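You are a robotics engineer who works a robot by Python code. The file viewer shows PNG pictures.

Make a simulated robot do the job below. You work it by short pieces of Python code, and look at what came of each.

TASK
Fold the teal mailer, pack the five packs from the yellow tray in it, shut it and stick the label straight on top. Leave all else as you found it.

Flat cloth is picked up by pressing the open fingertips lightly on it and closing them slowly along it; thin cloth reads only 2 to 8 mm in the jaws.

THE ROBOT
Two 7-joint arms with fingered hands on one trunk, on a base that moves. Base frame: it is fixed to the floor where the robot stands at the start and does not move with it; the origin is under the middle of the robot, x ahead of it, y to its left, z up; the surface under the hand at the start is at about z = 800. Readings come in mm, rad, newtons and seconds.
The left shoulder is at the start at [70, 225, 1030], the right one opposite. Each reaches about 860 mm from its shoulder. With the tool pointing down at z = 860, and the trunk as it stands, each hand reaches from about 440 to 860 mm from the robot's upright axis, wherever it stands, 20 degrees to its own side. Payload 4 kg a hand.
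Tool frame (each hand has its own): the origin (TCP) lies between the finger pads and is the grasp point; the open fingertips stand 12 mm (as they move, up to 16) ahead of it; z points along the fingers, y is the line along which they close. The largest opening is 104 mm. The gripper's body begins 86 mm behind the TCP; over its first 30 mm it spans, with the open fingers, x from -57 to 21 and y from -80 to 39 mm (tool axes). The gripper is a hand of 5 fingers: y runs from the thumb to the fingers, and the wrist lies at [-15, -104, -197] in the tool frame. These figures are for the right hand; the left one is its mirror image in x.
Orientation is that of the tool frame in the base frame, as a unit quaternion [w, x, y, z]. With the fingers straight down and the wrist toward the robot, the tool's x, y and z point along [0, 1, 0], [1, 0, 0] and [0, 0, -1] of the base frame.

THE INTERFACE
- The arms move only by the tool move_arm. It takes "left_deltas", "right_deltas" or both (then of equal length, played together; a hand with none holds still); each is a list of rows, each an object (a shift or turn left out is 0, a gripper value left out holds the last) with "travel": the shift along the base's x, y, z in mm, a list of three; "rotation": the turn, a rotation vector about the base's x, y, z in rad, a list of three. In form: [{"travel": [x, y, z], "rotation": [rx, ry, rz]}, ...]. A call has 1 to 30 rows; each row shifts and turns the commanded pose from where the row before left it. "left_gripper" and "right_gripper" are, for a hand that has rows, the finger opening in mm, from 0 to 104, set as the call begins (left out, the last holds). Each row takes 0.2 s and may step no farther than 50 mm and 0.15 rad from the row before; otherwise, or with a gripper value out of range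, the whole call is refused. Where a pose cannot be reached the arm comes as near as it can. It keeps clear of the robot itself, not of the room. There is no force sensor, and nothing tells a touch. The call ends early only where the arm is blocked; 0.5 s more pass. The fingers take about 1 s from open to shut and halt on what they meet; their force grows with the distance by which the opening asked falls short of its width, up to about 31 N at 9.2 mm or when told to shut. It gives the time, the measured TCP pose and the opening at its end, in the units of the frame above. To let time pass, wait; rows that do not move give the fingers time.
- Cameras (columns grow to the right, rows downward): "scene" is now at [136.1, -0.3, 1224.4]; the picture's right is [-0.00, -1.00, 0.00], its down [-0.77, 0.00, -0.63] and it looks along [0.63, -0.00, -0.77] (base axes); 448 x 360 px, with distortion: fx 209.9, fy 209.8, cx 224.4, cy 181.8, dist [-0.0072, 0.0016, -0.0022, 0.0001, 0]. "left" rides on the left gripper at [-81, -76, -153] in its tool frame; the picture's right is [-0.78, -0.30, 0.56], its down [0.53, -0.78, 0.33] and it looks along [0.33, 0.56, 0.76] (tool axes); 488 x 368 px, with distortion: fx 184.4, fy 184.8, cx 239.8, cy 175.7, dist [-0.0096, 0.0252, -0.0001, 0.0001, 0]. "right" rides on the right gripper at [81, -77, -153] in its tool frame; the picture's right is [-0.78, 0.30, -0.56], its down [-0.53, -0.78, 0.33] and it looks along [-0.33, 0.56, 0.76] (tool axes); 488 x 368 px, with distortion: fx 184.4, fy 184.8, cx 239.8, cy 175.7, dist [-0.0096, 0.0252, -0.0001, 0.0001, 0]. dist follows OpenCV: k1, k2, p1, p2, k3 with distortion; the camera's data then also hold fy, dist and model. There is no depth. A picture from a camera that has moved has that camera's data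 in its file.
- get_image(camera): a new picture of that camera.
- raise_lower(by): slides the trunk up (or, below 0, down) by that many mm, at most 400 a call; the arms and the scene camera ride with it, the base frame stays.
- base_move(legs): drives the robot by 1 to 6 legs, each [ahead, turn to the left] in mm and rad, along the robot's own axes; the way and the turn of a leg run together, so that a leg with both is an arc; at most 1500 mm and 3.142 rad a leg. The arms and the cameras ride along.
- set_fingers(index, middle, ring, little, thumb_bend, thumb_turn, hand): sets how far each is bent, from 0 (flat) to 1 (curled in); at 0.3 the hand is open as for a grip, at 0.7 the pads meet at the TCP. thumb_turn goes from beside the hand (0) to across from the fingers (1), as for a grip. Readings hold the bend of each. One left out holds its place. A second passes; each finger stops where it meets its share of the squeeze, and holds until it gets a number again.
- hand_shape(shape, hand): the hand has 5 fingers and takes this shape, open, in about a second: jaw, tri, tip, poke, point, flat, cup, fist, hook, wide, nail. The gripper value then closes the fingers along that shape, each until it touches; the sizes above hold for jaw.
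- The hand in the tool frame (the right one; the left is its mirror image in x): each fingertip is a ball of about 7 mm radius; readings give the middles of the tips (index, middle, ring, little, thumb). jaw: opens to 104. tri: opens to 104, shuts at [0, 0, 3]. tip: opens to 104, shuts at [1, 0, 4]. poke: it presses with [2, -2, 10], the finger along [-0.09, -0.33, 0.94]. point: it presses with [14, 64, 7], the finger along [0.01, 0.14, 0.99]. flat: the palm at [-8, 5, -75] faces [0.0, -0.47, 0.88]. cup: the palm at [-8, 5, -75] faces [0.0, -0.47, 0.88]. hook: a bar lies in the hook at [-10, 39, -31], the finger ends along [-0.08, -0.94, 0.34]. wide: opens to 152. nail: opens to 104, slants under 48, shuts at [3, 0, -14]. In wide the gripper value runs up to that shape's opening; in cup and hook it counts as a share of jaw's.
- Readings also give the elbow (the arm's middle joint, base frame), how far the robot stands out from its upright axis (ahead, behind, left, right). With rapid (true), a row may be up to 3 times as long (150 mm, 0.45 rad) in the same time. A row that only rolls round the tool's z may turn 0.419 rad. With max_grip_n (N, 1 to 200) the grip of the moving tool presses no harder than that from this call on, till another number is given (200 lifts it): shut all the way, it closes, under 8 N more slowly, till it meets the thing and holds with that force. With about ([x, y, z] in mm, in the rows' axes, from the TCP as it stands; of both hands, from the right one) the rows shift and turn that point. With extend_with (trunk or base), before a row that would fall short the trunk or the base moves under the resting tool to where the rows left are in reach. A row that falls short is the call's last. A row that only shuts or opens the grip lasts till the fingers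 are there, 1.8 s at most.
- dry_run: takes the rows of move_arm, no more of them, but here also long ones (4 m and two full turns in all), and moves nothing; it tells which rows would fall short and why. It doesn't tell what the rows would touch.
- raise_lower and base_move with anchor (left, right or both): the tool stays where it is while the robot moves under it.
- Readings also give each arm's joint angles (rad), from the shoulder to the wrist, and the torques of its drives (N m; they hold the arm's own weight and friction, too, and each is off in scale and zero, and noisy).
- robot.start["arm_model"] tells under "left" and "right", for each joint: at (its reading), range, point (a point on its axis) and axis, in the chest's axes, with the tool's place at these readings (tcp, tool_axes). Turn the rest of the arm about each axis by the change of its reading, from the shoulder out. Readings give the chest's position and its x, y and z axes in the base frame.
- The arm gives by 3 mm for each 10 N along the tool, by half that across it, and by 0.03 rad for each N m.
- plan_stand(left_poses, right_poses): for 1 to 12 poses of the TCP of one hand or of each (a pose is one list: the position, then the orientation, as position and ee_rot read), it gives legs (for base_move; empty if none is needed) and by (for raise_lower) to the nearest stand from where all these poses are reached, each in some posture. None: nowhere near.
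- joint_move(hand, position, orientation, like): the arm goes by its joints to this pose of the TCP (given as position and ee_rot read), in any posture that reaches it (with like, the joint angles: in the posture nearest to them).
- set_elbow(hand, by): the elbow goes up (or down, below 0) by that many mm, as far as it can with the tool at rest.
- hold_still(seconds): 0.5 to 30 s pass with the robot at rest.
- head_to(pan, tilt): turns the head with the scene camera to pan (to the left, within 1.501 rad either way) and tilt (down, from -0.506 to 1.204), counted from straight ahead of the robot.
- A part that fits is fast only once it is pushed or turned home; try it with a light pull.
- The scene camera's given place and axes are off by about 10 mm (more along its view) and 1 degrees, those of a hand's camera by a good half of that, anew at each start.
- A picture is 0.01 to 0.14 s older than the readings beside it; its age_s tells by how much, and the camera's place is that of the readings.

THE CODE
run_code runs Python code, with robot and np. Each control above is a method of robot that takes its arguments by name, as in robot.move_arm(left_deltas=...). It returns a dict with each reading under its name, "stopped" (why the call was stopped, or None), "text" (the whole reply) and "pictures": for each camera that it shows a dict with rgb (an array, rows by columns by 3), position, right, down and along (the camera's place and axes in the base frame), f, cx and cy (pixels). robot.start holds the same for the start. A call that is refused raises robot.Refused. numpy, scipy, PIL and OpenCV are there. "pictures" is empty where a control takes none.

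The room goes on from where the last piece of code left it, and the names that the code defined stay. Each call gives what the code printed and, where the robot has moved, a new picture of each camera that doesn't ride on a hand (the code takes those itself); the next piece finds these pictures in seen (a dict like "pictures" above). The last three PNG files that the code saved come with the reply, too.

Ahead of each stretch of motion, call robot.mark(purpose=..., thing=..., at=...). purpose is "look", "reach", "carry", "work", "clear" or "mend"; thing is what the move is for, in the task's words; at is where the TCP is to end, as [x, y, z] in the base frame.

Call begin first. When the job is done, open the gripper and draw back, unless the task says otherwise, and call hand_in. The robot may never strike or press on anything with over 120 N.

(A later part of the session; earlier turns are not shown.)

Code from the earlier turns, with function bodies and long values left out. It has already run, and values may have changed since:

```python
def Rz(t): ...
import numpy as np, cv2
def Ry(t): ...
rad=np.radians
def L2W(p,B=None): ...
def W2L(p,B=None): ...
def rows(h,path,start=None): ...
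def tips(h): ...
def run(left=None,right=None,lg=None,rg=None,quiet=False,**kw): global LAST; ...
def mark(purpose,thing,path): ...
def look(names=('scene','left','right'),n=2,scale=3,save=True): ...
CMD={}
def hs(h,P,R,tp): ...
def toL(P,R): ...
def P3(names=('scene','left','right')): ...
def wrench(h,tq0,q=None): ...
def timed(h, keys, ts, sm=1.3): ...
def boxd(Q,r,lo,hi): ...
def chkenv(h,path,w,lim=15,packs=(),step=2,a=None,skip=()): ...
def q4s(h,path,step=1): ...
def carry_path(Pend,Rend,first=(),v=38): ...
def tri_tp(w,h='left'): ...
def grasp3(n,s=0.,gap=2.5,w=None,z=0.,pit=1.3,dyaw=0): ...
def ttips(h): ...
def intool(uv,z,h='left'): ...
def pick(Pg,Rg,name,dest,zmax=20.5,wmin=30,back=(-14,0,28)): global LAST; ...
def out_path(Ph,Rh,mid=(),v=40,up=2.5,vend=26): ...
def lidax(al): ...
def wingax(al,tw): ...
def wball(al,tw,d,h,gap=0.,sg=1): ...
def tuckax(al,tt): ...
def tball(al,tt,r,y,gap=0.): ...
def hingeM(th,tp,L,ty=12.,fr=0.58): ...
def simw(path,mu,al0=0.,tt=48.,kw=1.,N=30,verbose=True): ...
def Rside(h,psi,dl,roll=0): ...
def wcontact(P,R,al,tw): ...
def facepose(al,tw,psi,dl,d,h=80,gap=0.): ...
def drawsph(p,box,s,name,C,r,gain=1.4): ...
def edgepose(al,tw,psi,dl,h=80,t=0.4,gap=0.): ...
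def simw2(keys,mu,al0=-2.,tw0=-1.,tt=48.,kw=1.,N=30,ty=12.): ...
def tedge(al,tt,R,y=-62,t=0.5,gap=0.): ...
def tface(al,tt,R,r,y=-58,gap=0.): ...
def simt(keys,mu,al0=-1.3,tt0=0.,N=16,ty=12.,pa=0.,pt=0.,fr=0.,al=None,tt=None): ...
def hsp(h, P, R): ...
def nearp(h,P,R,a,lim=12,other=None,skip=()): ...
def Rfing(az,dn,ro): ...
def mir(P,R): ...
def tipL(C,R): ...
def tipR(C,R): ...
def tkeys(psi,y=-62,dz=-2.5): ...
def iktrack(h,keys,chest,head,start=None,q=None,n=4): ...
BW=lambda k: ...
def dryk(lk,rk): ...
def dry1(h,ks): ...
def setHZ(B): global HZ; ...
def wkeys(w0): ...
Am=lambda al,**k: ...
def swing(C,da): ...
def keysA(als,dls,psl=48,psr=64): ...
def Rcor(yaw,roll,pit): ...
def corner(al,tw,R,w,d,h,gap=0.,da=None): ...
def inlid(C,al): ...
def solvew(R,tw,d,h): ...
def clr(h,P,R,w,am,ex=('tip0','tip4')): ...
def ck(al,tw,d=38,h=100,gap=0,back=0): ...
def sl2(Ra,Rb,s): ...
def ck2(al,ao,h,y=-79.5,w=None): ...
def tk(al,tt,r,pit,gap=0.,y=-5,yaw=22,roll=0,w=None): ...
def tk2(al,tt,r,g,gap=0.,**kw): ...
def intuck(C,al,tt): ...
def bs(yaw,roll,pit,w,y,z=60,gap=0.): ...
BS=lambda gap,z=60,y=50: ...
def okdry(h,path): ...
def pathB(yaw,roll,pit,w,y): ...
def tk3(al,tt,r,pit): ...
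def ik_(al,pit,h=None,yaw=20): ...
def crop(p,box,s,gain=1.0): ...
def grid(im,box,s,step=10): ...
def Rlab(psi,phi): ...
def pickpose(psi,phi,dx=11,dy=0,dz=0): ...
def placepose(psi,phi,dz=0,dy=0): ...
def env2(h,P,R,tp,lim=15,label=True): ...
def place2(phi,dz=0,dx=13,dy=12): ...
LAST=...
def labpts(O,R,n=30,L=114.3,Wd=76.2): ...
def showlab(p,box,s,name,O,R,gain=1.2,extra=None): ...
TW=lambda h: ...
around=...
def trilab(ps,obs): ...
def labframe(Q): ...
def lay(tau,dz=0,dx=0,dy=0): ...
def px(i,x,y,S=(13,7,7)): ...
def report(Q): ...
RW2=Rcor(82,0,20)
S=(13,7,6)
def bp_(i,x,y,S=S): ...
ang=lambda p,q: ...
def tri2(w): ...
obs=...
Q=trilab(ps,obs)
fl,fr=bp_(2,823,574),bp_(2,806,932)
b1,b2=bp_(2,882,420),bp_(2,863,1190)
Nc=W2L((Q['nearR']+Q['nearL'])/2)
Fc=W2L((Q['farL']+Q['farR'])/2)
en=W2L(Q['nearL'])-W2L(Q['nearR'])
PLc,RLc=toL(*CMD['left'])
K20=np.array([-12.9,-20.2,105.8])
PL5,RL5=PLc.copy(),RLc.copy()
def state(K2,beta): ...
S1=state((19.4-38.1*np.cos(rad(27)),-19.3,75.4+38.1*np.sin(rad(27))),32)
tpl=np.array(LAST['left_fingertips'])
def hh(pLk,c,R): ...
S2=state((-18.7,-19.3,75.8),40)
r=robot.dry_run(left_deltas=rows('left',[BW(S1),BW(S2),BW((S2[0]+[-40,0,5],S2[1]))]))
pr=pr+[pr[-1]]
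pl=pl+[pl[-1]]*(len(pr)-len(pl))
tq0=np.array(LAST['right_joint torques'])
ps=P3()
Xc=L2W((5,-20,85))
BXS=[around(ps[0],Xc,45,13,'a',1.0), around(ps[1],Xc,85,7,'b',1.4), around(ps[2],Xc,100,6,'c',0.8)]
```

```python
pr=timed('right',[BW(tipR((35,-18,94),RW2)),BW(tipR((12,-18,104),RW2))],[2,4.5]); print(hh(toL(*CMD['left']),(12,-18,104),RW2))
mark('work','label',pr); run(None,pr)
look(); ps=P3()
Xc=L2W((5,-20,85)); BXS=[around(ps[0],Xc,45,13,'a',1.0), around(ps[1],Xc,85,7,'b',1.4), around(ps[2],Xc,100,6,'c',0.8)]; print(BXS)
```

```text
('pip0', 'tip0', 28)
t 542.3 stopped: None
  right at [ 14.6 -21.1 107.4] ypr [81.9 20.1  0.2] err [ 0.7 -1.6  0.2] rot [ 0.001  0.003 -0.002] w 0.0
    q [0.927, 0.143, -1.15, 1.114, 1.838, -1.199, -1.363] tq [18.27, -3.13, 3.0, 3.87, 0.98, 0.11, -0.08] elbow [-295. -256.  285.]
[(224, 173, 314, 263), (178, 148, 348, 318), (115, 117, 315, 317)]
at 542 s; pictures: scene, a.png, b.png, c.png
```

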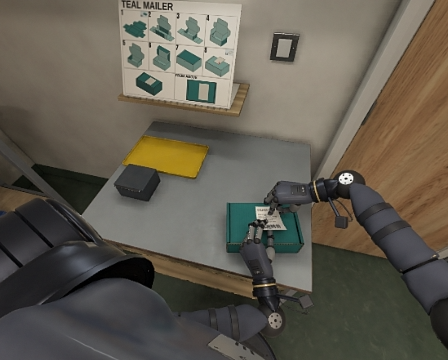

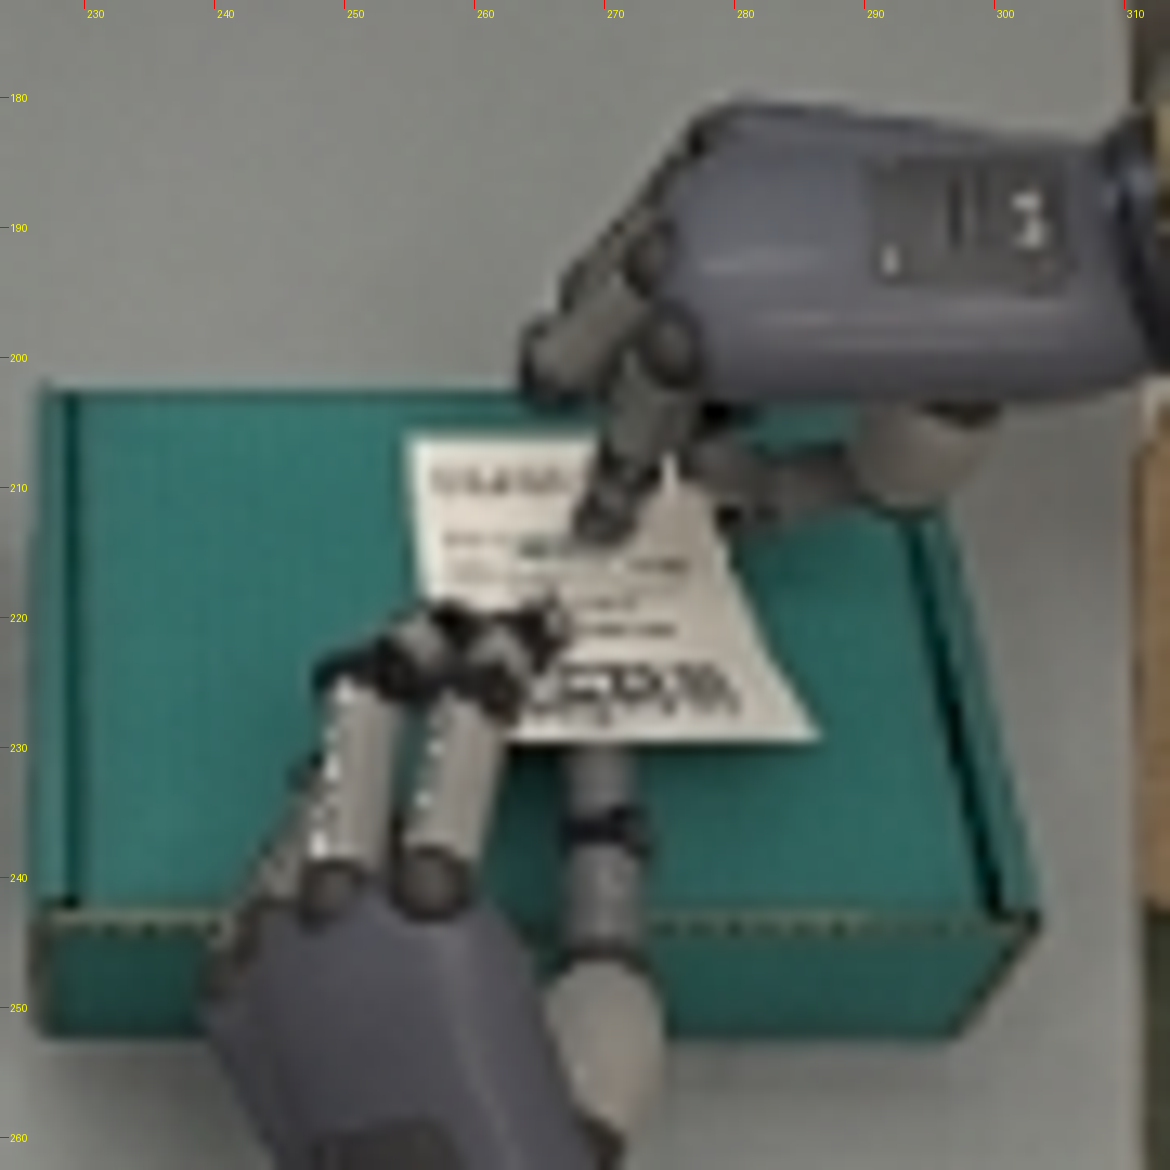

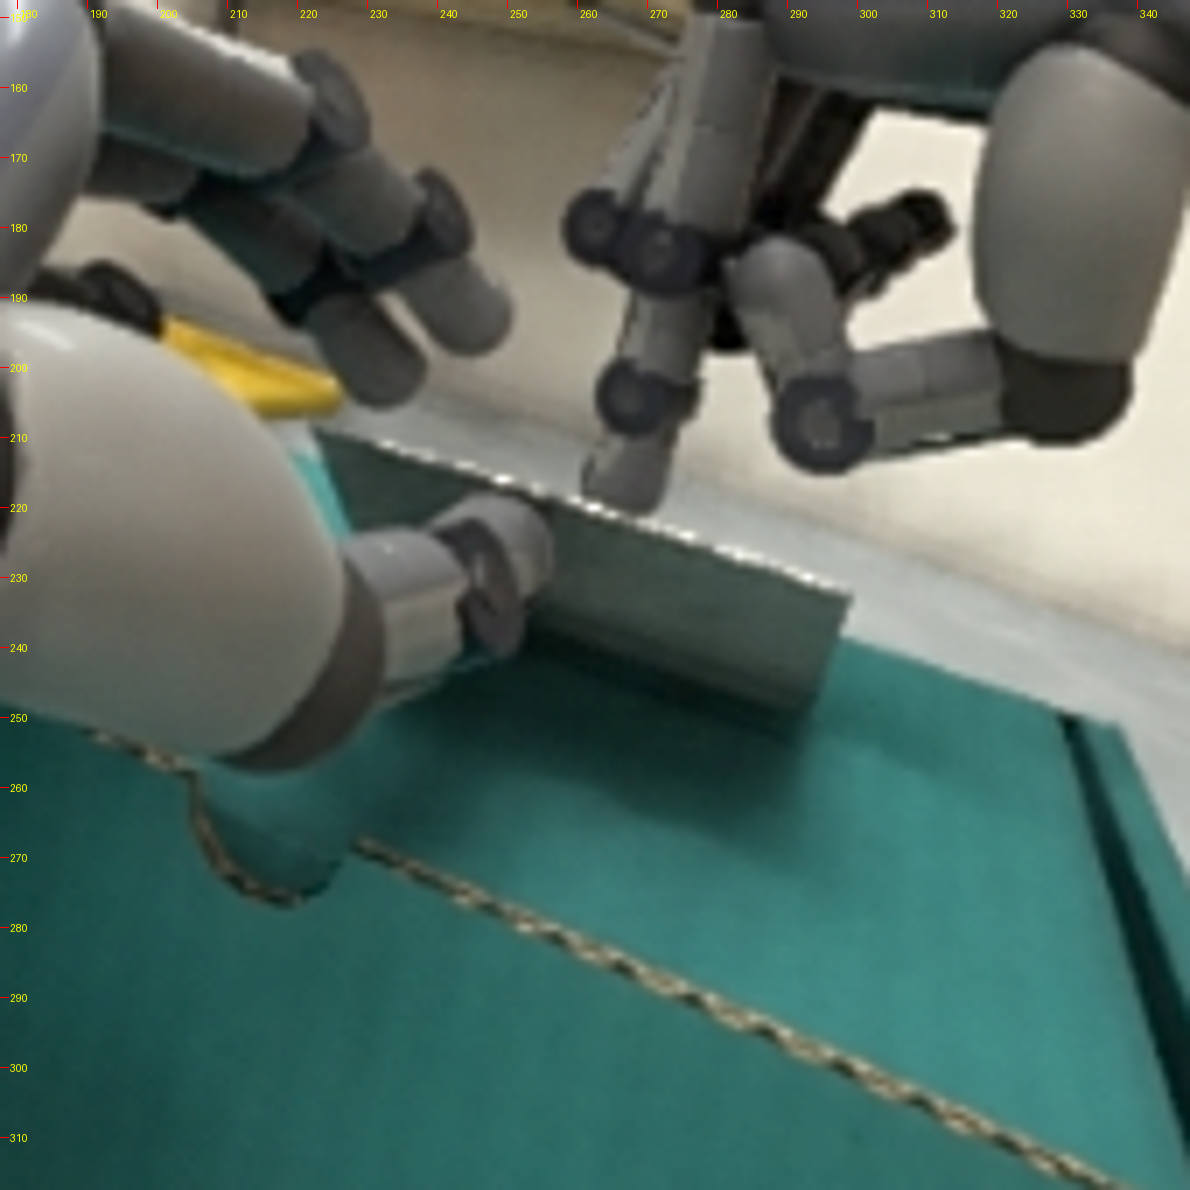

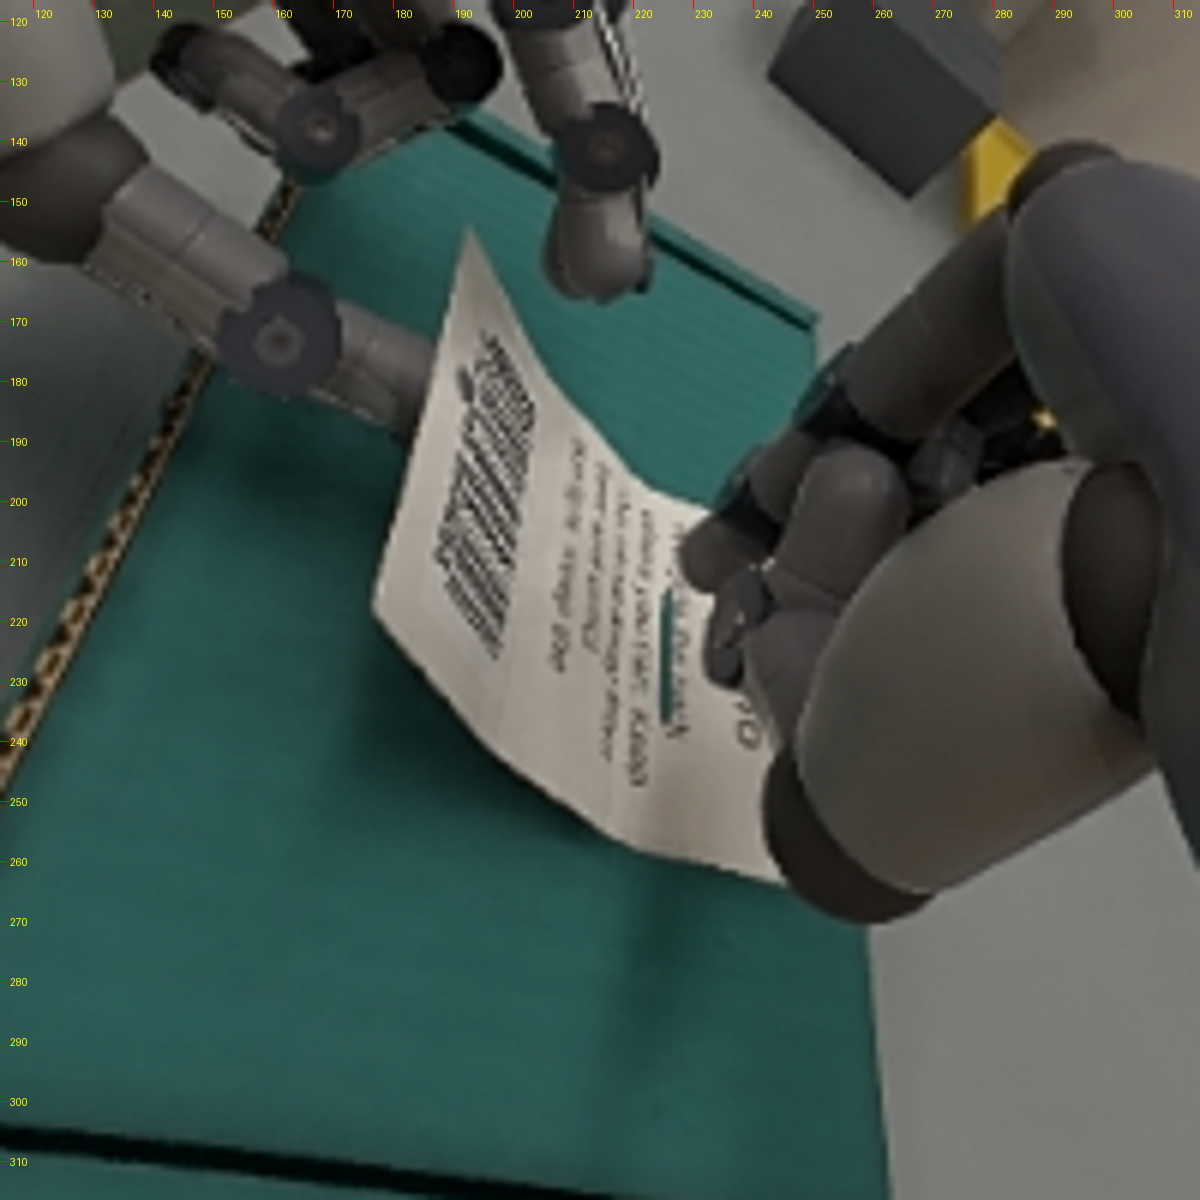

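```python
Sm=state((19.4-38.1*np.cos(rad(13)),-19.3,75.0+38.1*np.sin(rad(13))),36); S2=state((-18.7,-19.3,74.6),41)
print(env2('left',*BW(S2),tpl,25,False))
pr=timed('right',[BW(tipR((3,-19,94),RW2)),BW(tipR((0,-19,82),RW2)),BW(tipR((-1,-19,72.5),RW2))],[2.5,4.5,6.5]); pr=pr+[pr[-1]]
pl=timed('left',[BW(Sm),BW(S2)],[2,4]); pl=pl+[pl[-1]]*(len(pr)-len(pl))
tq0=np.array(LAST['right_joint torques'])
mark('work','label',pr); run(pl,pr); print(tips('right')[0], np.array(LAST['right_joint torques'])-tq0)
look(); ps=P3()
Xc=L2W((-5,-20,85)); BXS=[around(ps[0],Xc,45,13,'a',1.0), around(ps[1],Xc,85,7,'b',1.4), around(ps[2],Xc,100,6,'c',0.8)]; print(BXS)
```

```text
['box~tip_ip 5.0']
t 544.3 stopped: None
  left at [-39.1   1.7 101.8] ypr [  2.2  58.8 -45.6] err [-0.7 -0.3  1. ] rot [-0.002 -0.001  0.004] w 19.9
    q [-0.204, 0.028, -0.824, 1.637, 1.361, 1.51, -0.674] tq [2.91, -5.33, -1.41, 7.83, -1.39, 0.05, -0.09] elbow [-311.  315.  149.]
  right at [  2.2 -20.3  82.7] ypr [81.8 20.4  0.2] err [1.4 0.1 7. ] rot [ 0.007  0.002 -0.004] w 0.0
    q [0.874, 0.155, -1.147, 1.107, 1.826, -1.185, -1.414] tq [14.13, -1.3, 1.3, 1.63, -0.24, 0.1, -0.29] elbow [-304. -257.  271.]
[  0.923 -18.498  79.786] [-4.14  1.83 -1.7  -2.24 -1.22 -0.01 -0.21]
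[(224, 176, 314, 266), (181, 132, 351, 302), (134, 103, 334, 303)]
at 544 s; pictures: scene, a.png, b.png, c.png
```

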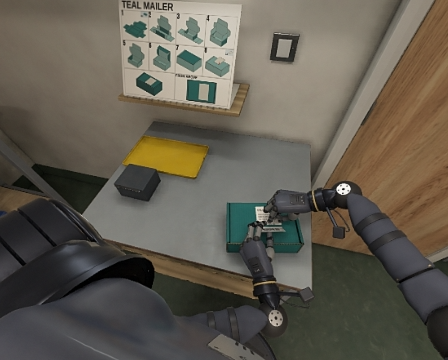

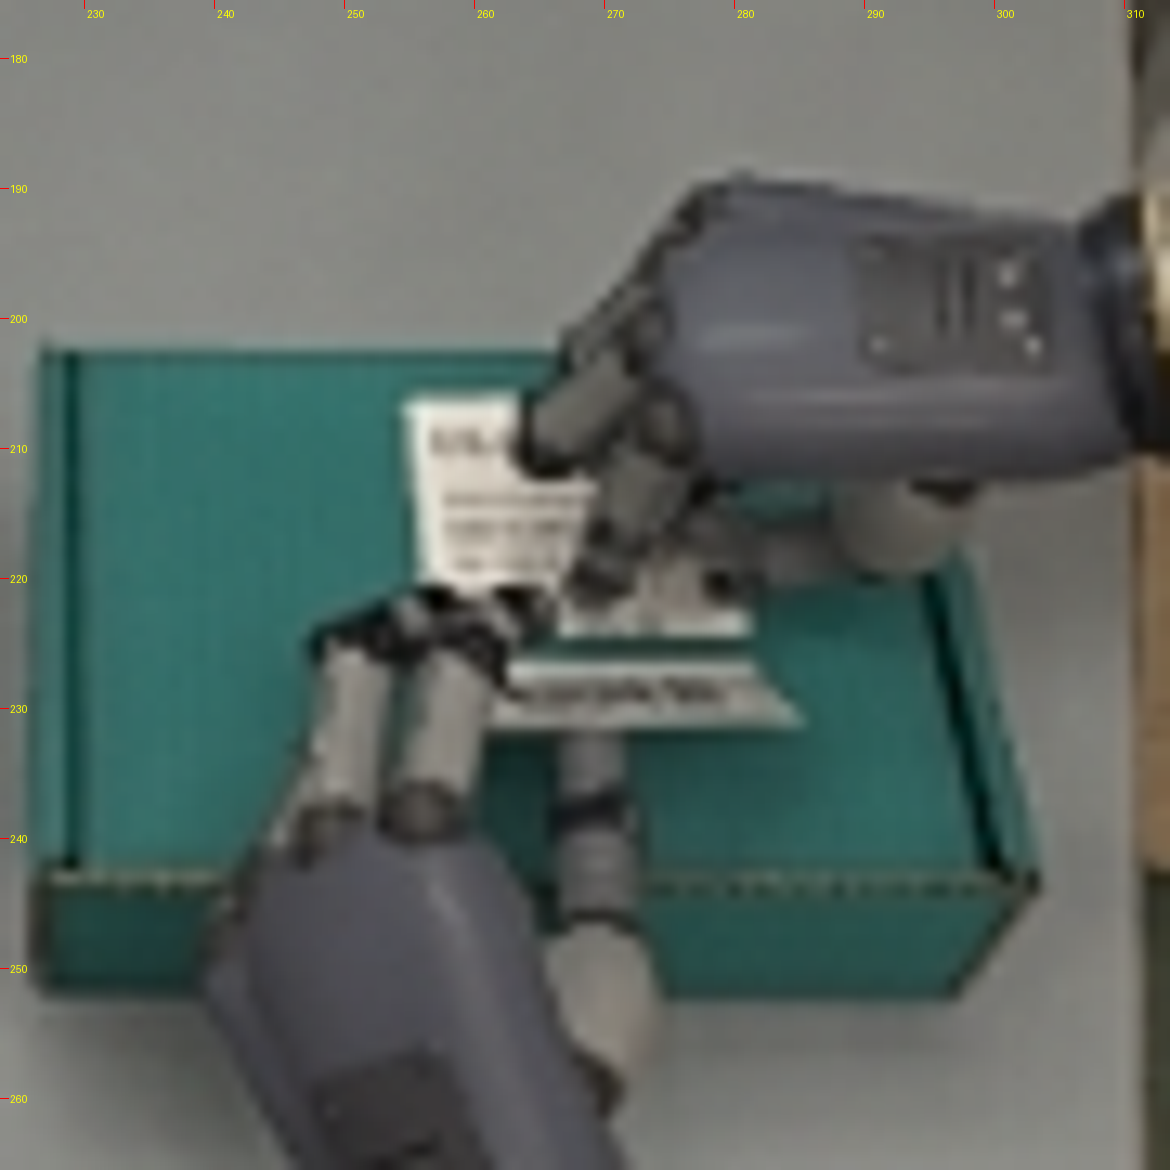

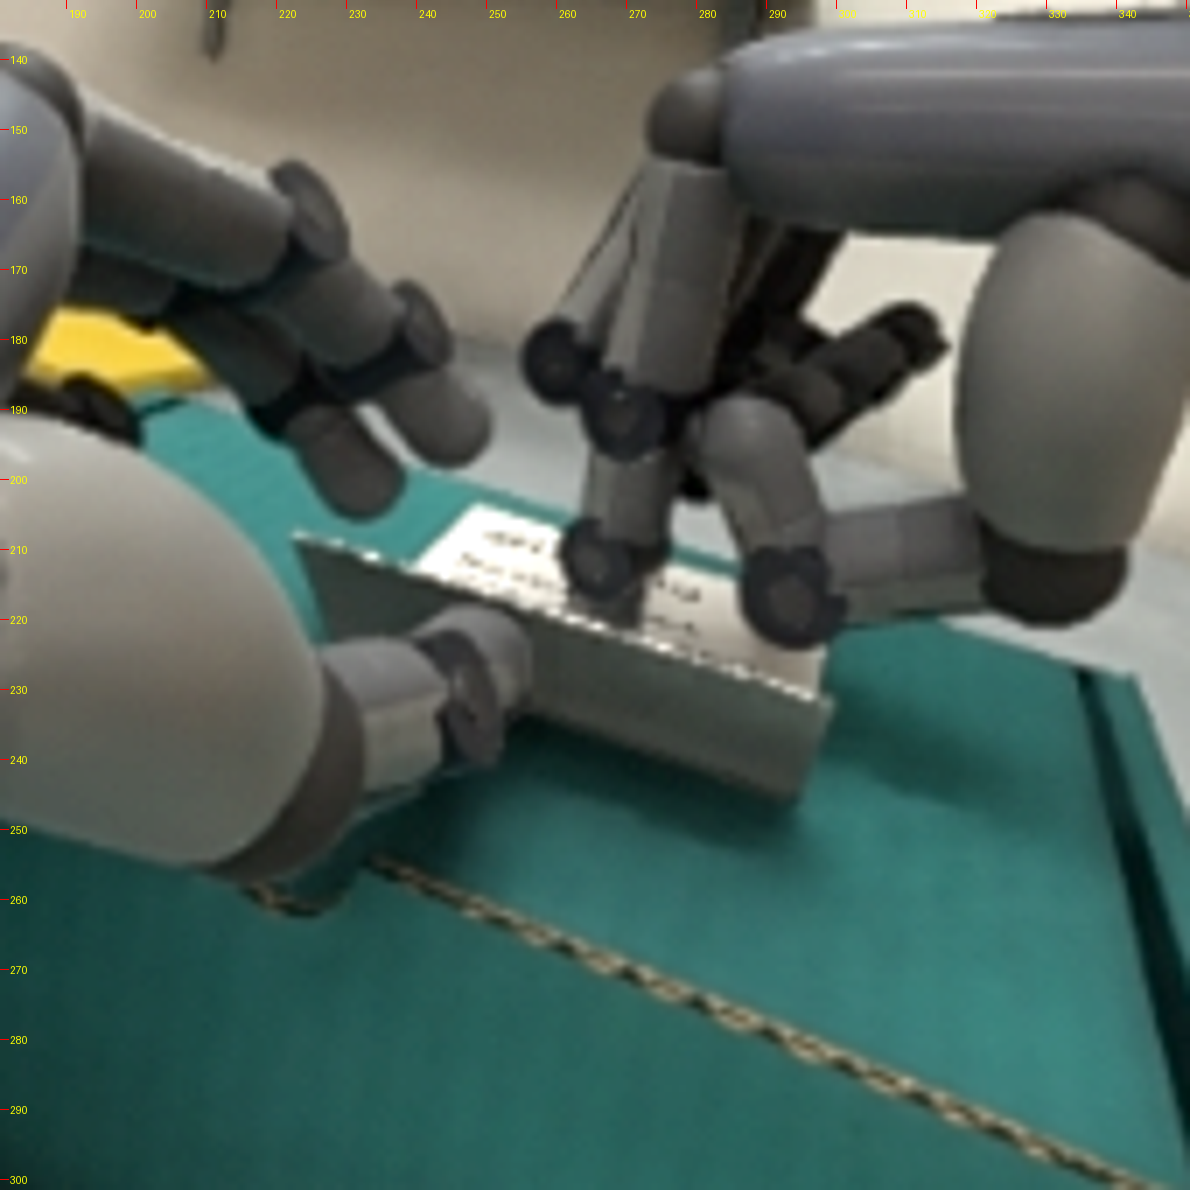

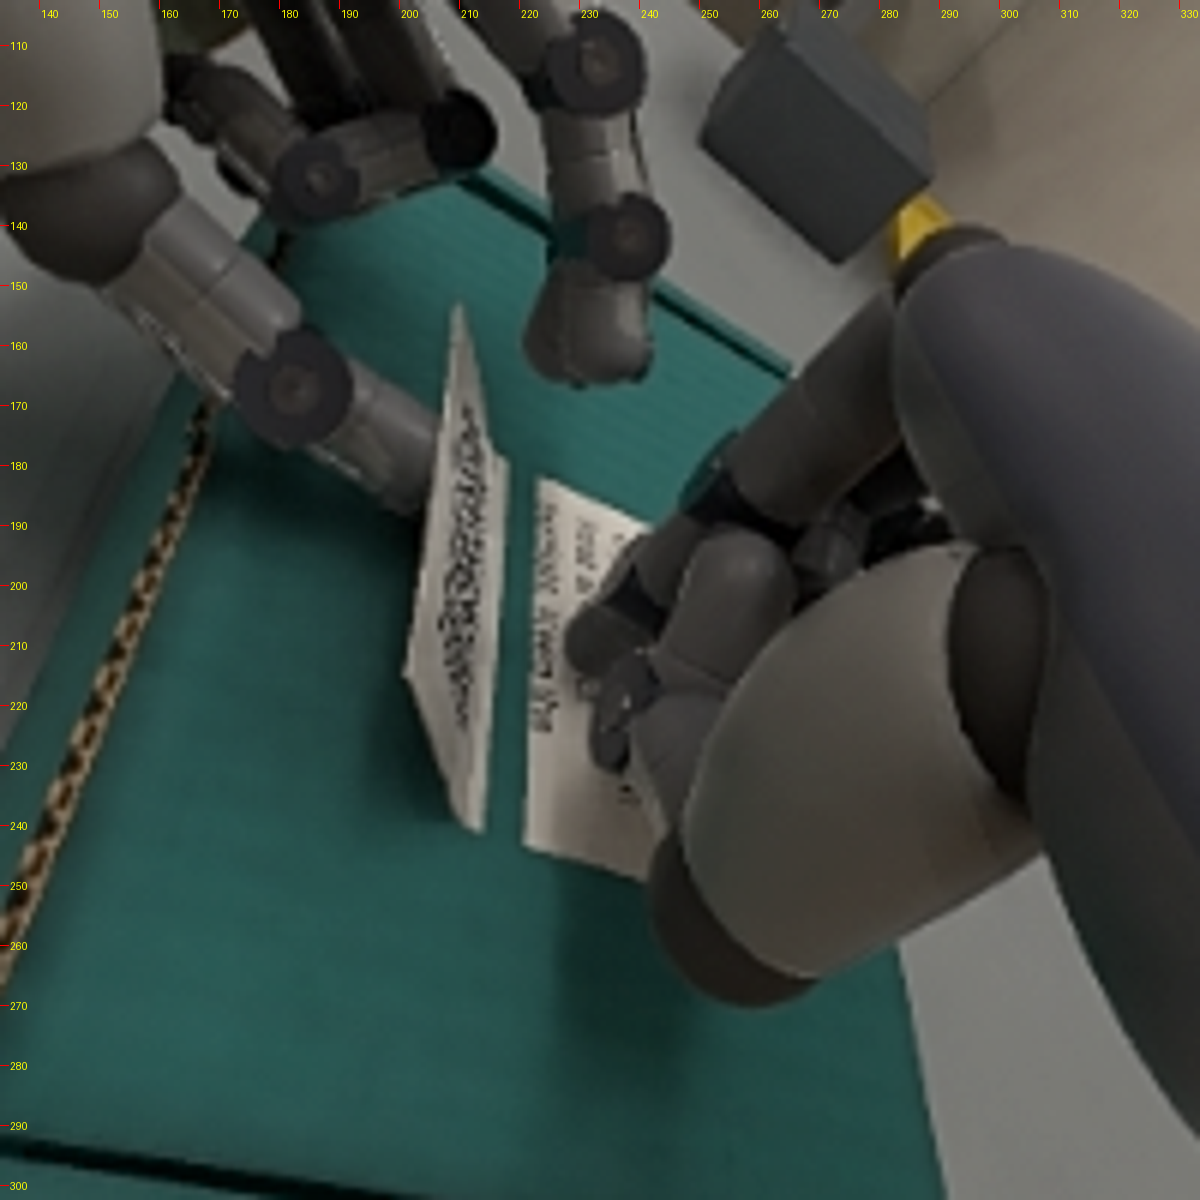

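```python
PLc,RLc=toL(*CMD['left']); tl0=np.array(LAST['left_joint torques'])
pl=timed('left',[BW((PLc+[-14,0,-1],RLc))],[4]); mark('clear','label',pl); run(pl,None); print(np.array(LAST['left_joint torques'])-tl0,wrench('left',tl0))
look(); ps=P3()
Xc=L2W((-10,-20,85)); BXS=[around(ps[0],Xc,45,13,'a',1.0), around(ps[1],Xc,85,7,'b',1.4), around(ps[2],Xc,100,6,'c',0.8)]; print(BXS)
```

```text
t 545.7 stopped: None
  left at [-51.1   0.9  99.8] ypr [  2.1  59.  -45.6] err [ 1.3 -1.1 -0. ] rot [-0.    -0.003  0.004] w 20.4
    q [-0.223, 0.017, -0.84, 1.628, 1.34, 1.529, -0.667] tq [1.24, -7.15, -2.42, 8.58, -1.72, 0.21, -0.05] elbow [-321.  314.  149.]
[-1.67 -1.82 -1.01  0.75 -0.33  0.16  0.04] [ 4.3 -0.6 -2.5]
[(225, 177, 315, 267), (181, 130, 351, 300), (130, 103, 330, 303)]
at 546 s; pictures: scene, a.png, b.png, c.png
```

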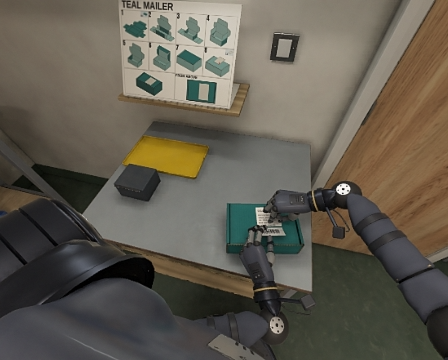

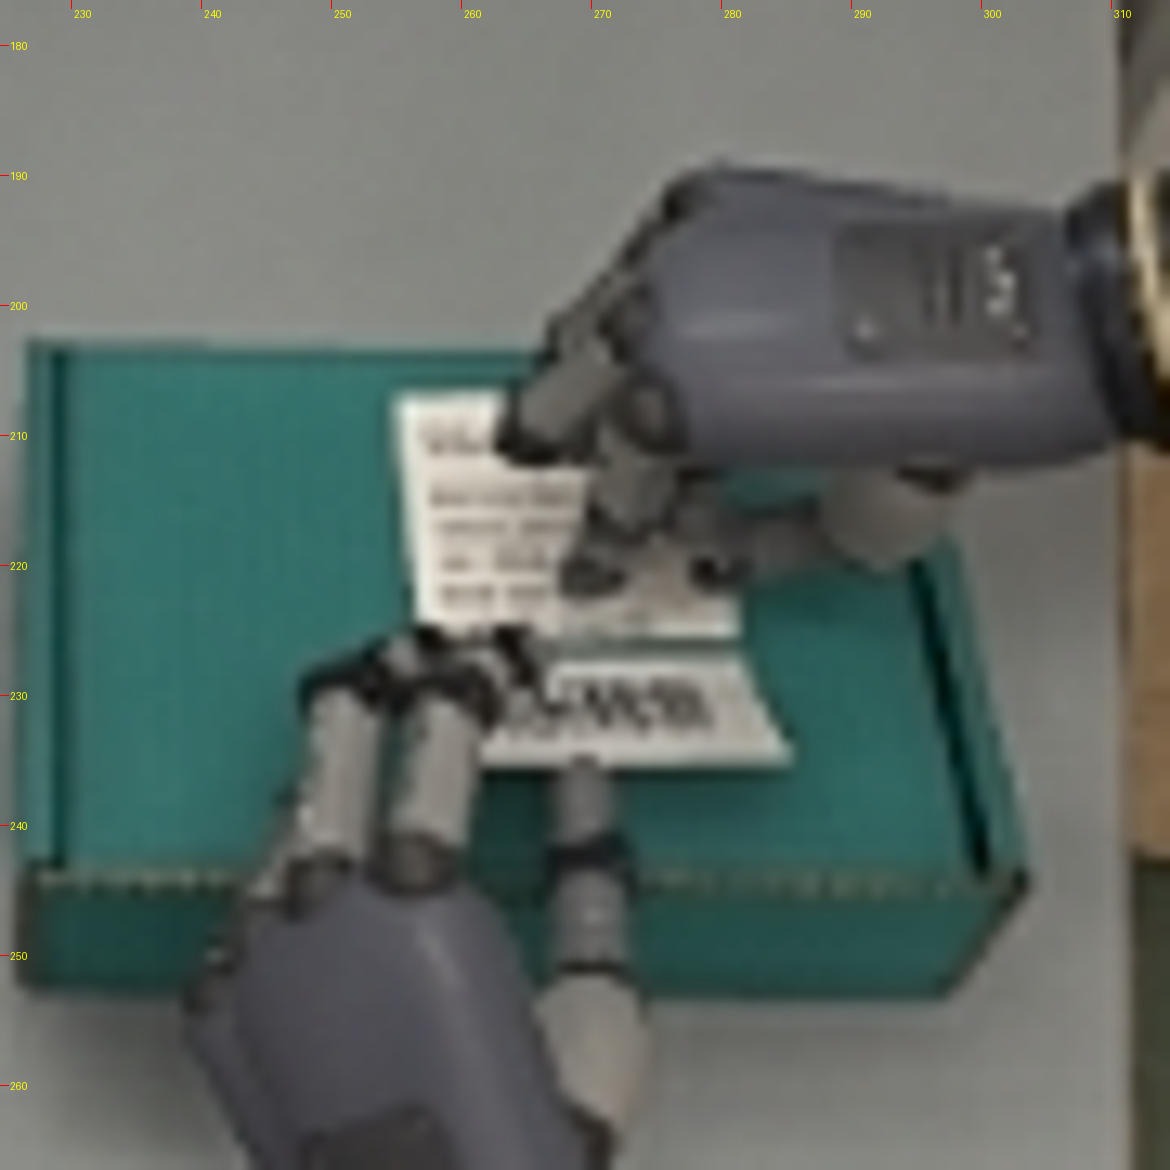

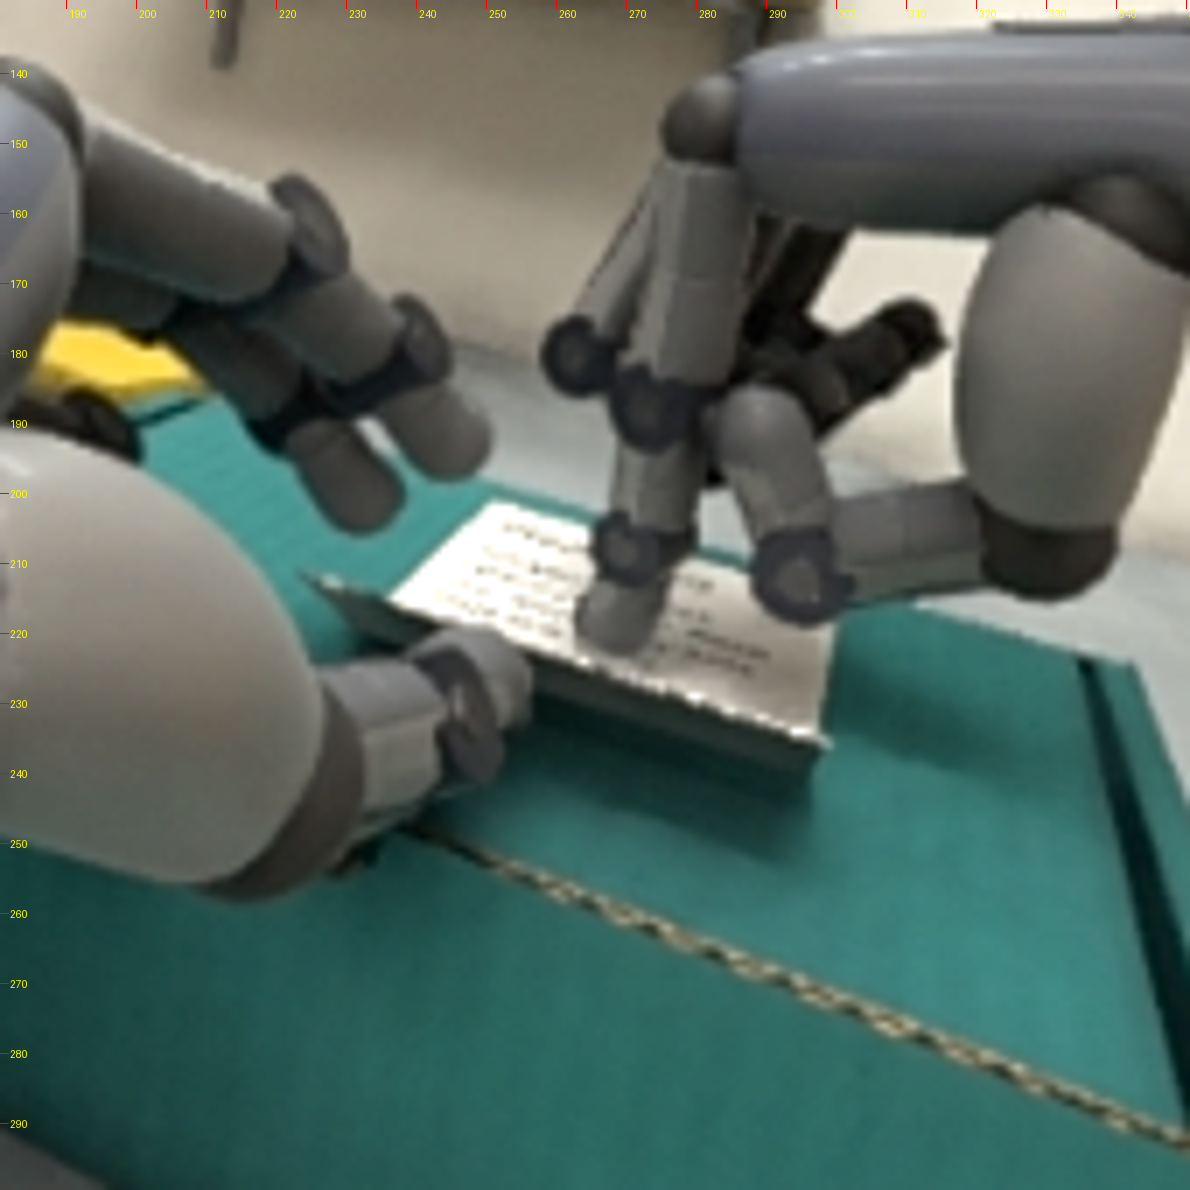

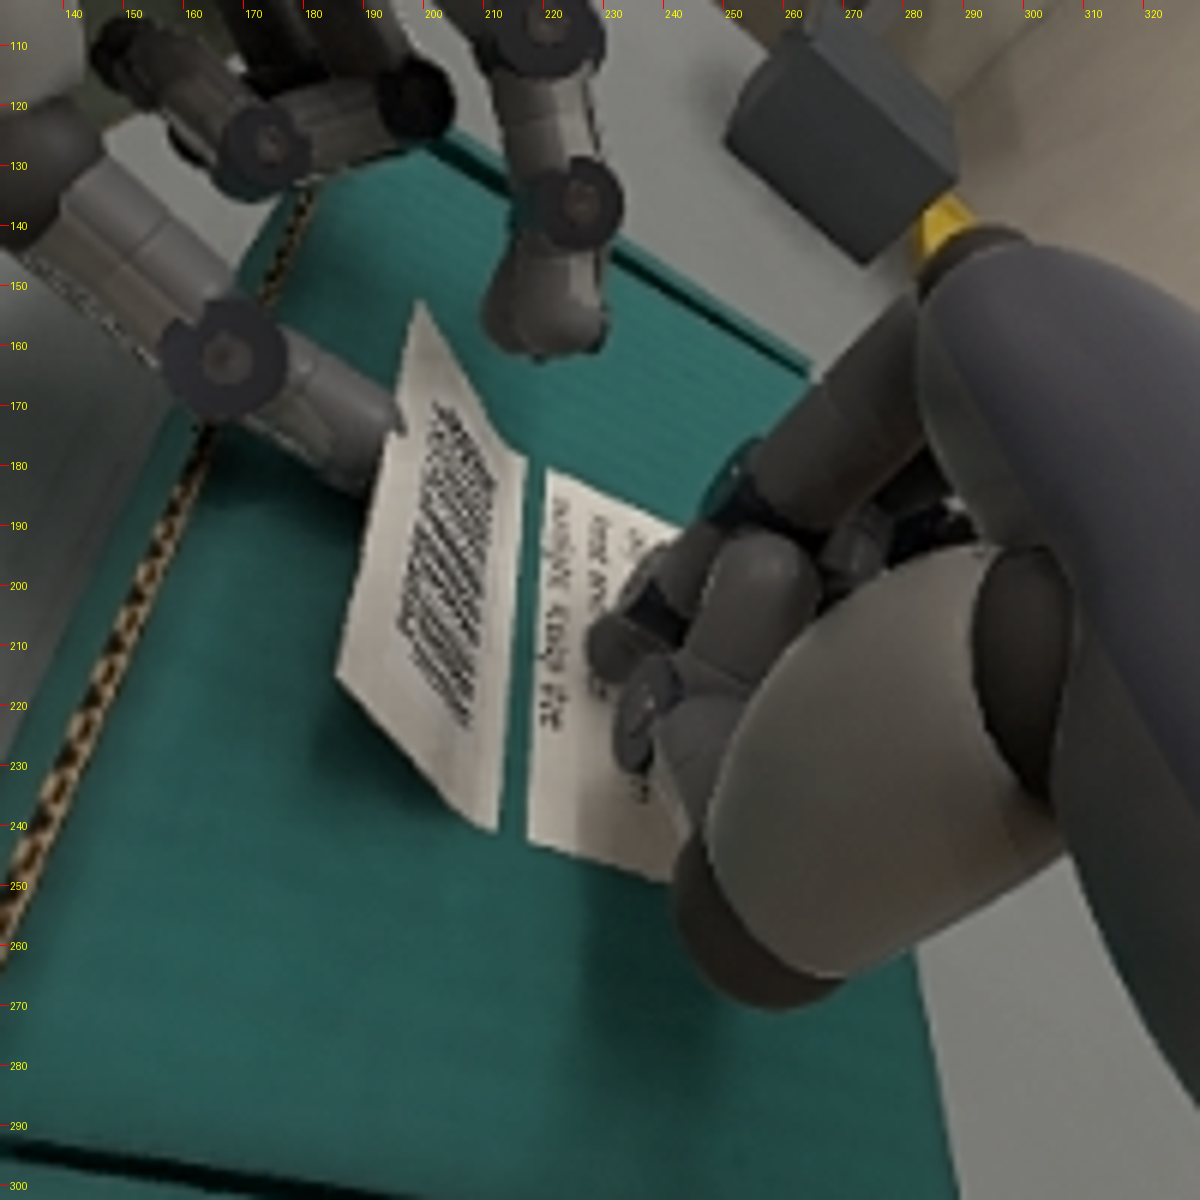

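```python
PLc,RLc=toL(*CMD['left'])
pl=timed('left',[BW((PLc+[-13,0,0],RLc))],[4]); mark('clear','label',pl); run(pl,None); print(np.array(LAST['left_joint torques'])-tl0,wrench('left',tl0))
look(); ps=P3()
Xc=L2W((-10,-20,85)); BXS=[around(ps[0],Xc,45,13,'a',1.0), around(ps[1],Xc,85,7,'b',1.4), around(ps[2],Xc,100,6,'c',0.8)]; print(BXS)
```

```text
t 547.9 stopped: None
  left at [-64.6   0.6 100.5] ypr [  2.2  58.8 -45.6] err [ 0.7 -1.4  0.7] rot [-0.002 -0.001  0.004] w 22.0
    q [-0.246, 0.009, -0.857, 1.632, 1.316, 1.545, -0.661] tq [1.94, -5.27, -0.97, 7.25, -1.16, 0.11, -0.1] elbow [-328.  317.  151.]
[-0.97  0.06  0.44 -0.58  0.23  0.06 -0.01] [-0.2 -0.7  1.6]
[(225, 177, 315, 267), (185, 127, 355, 297), (131, 102, 331, 302)]
at 548 s; pictures: scene, a.png, b.png, c.png
```

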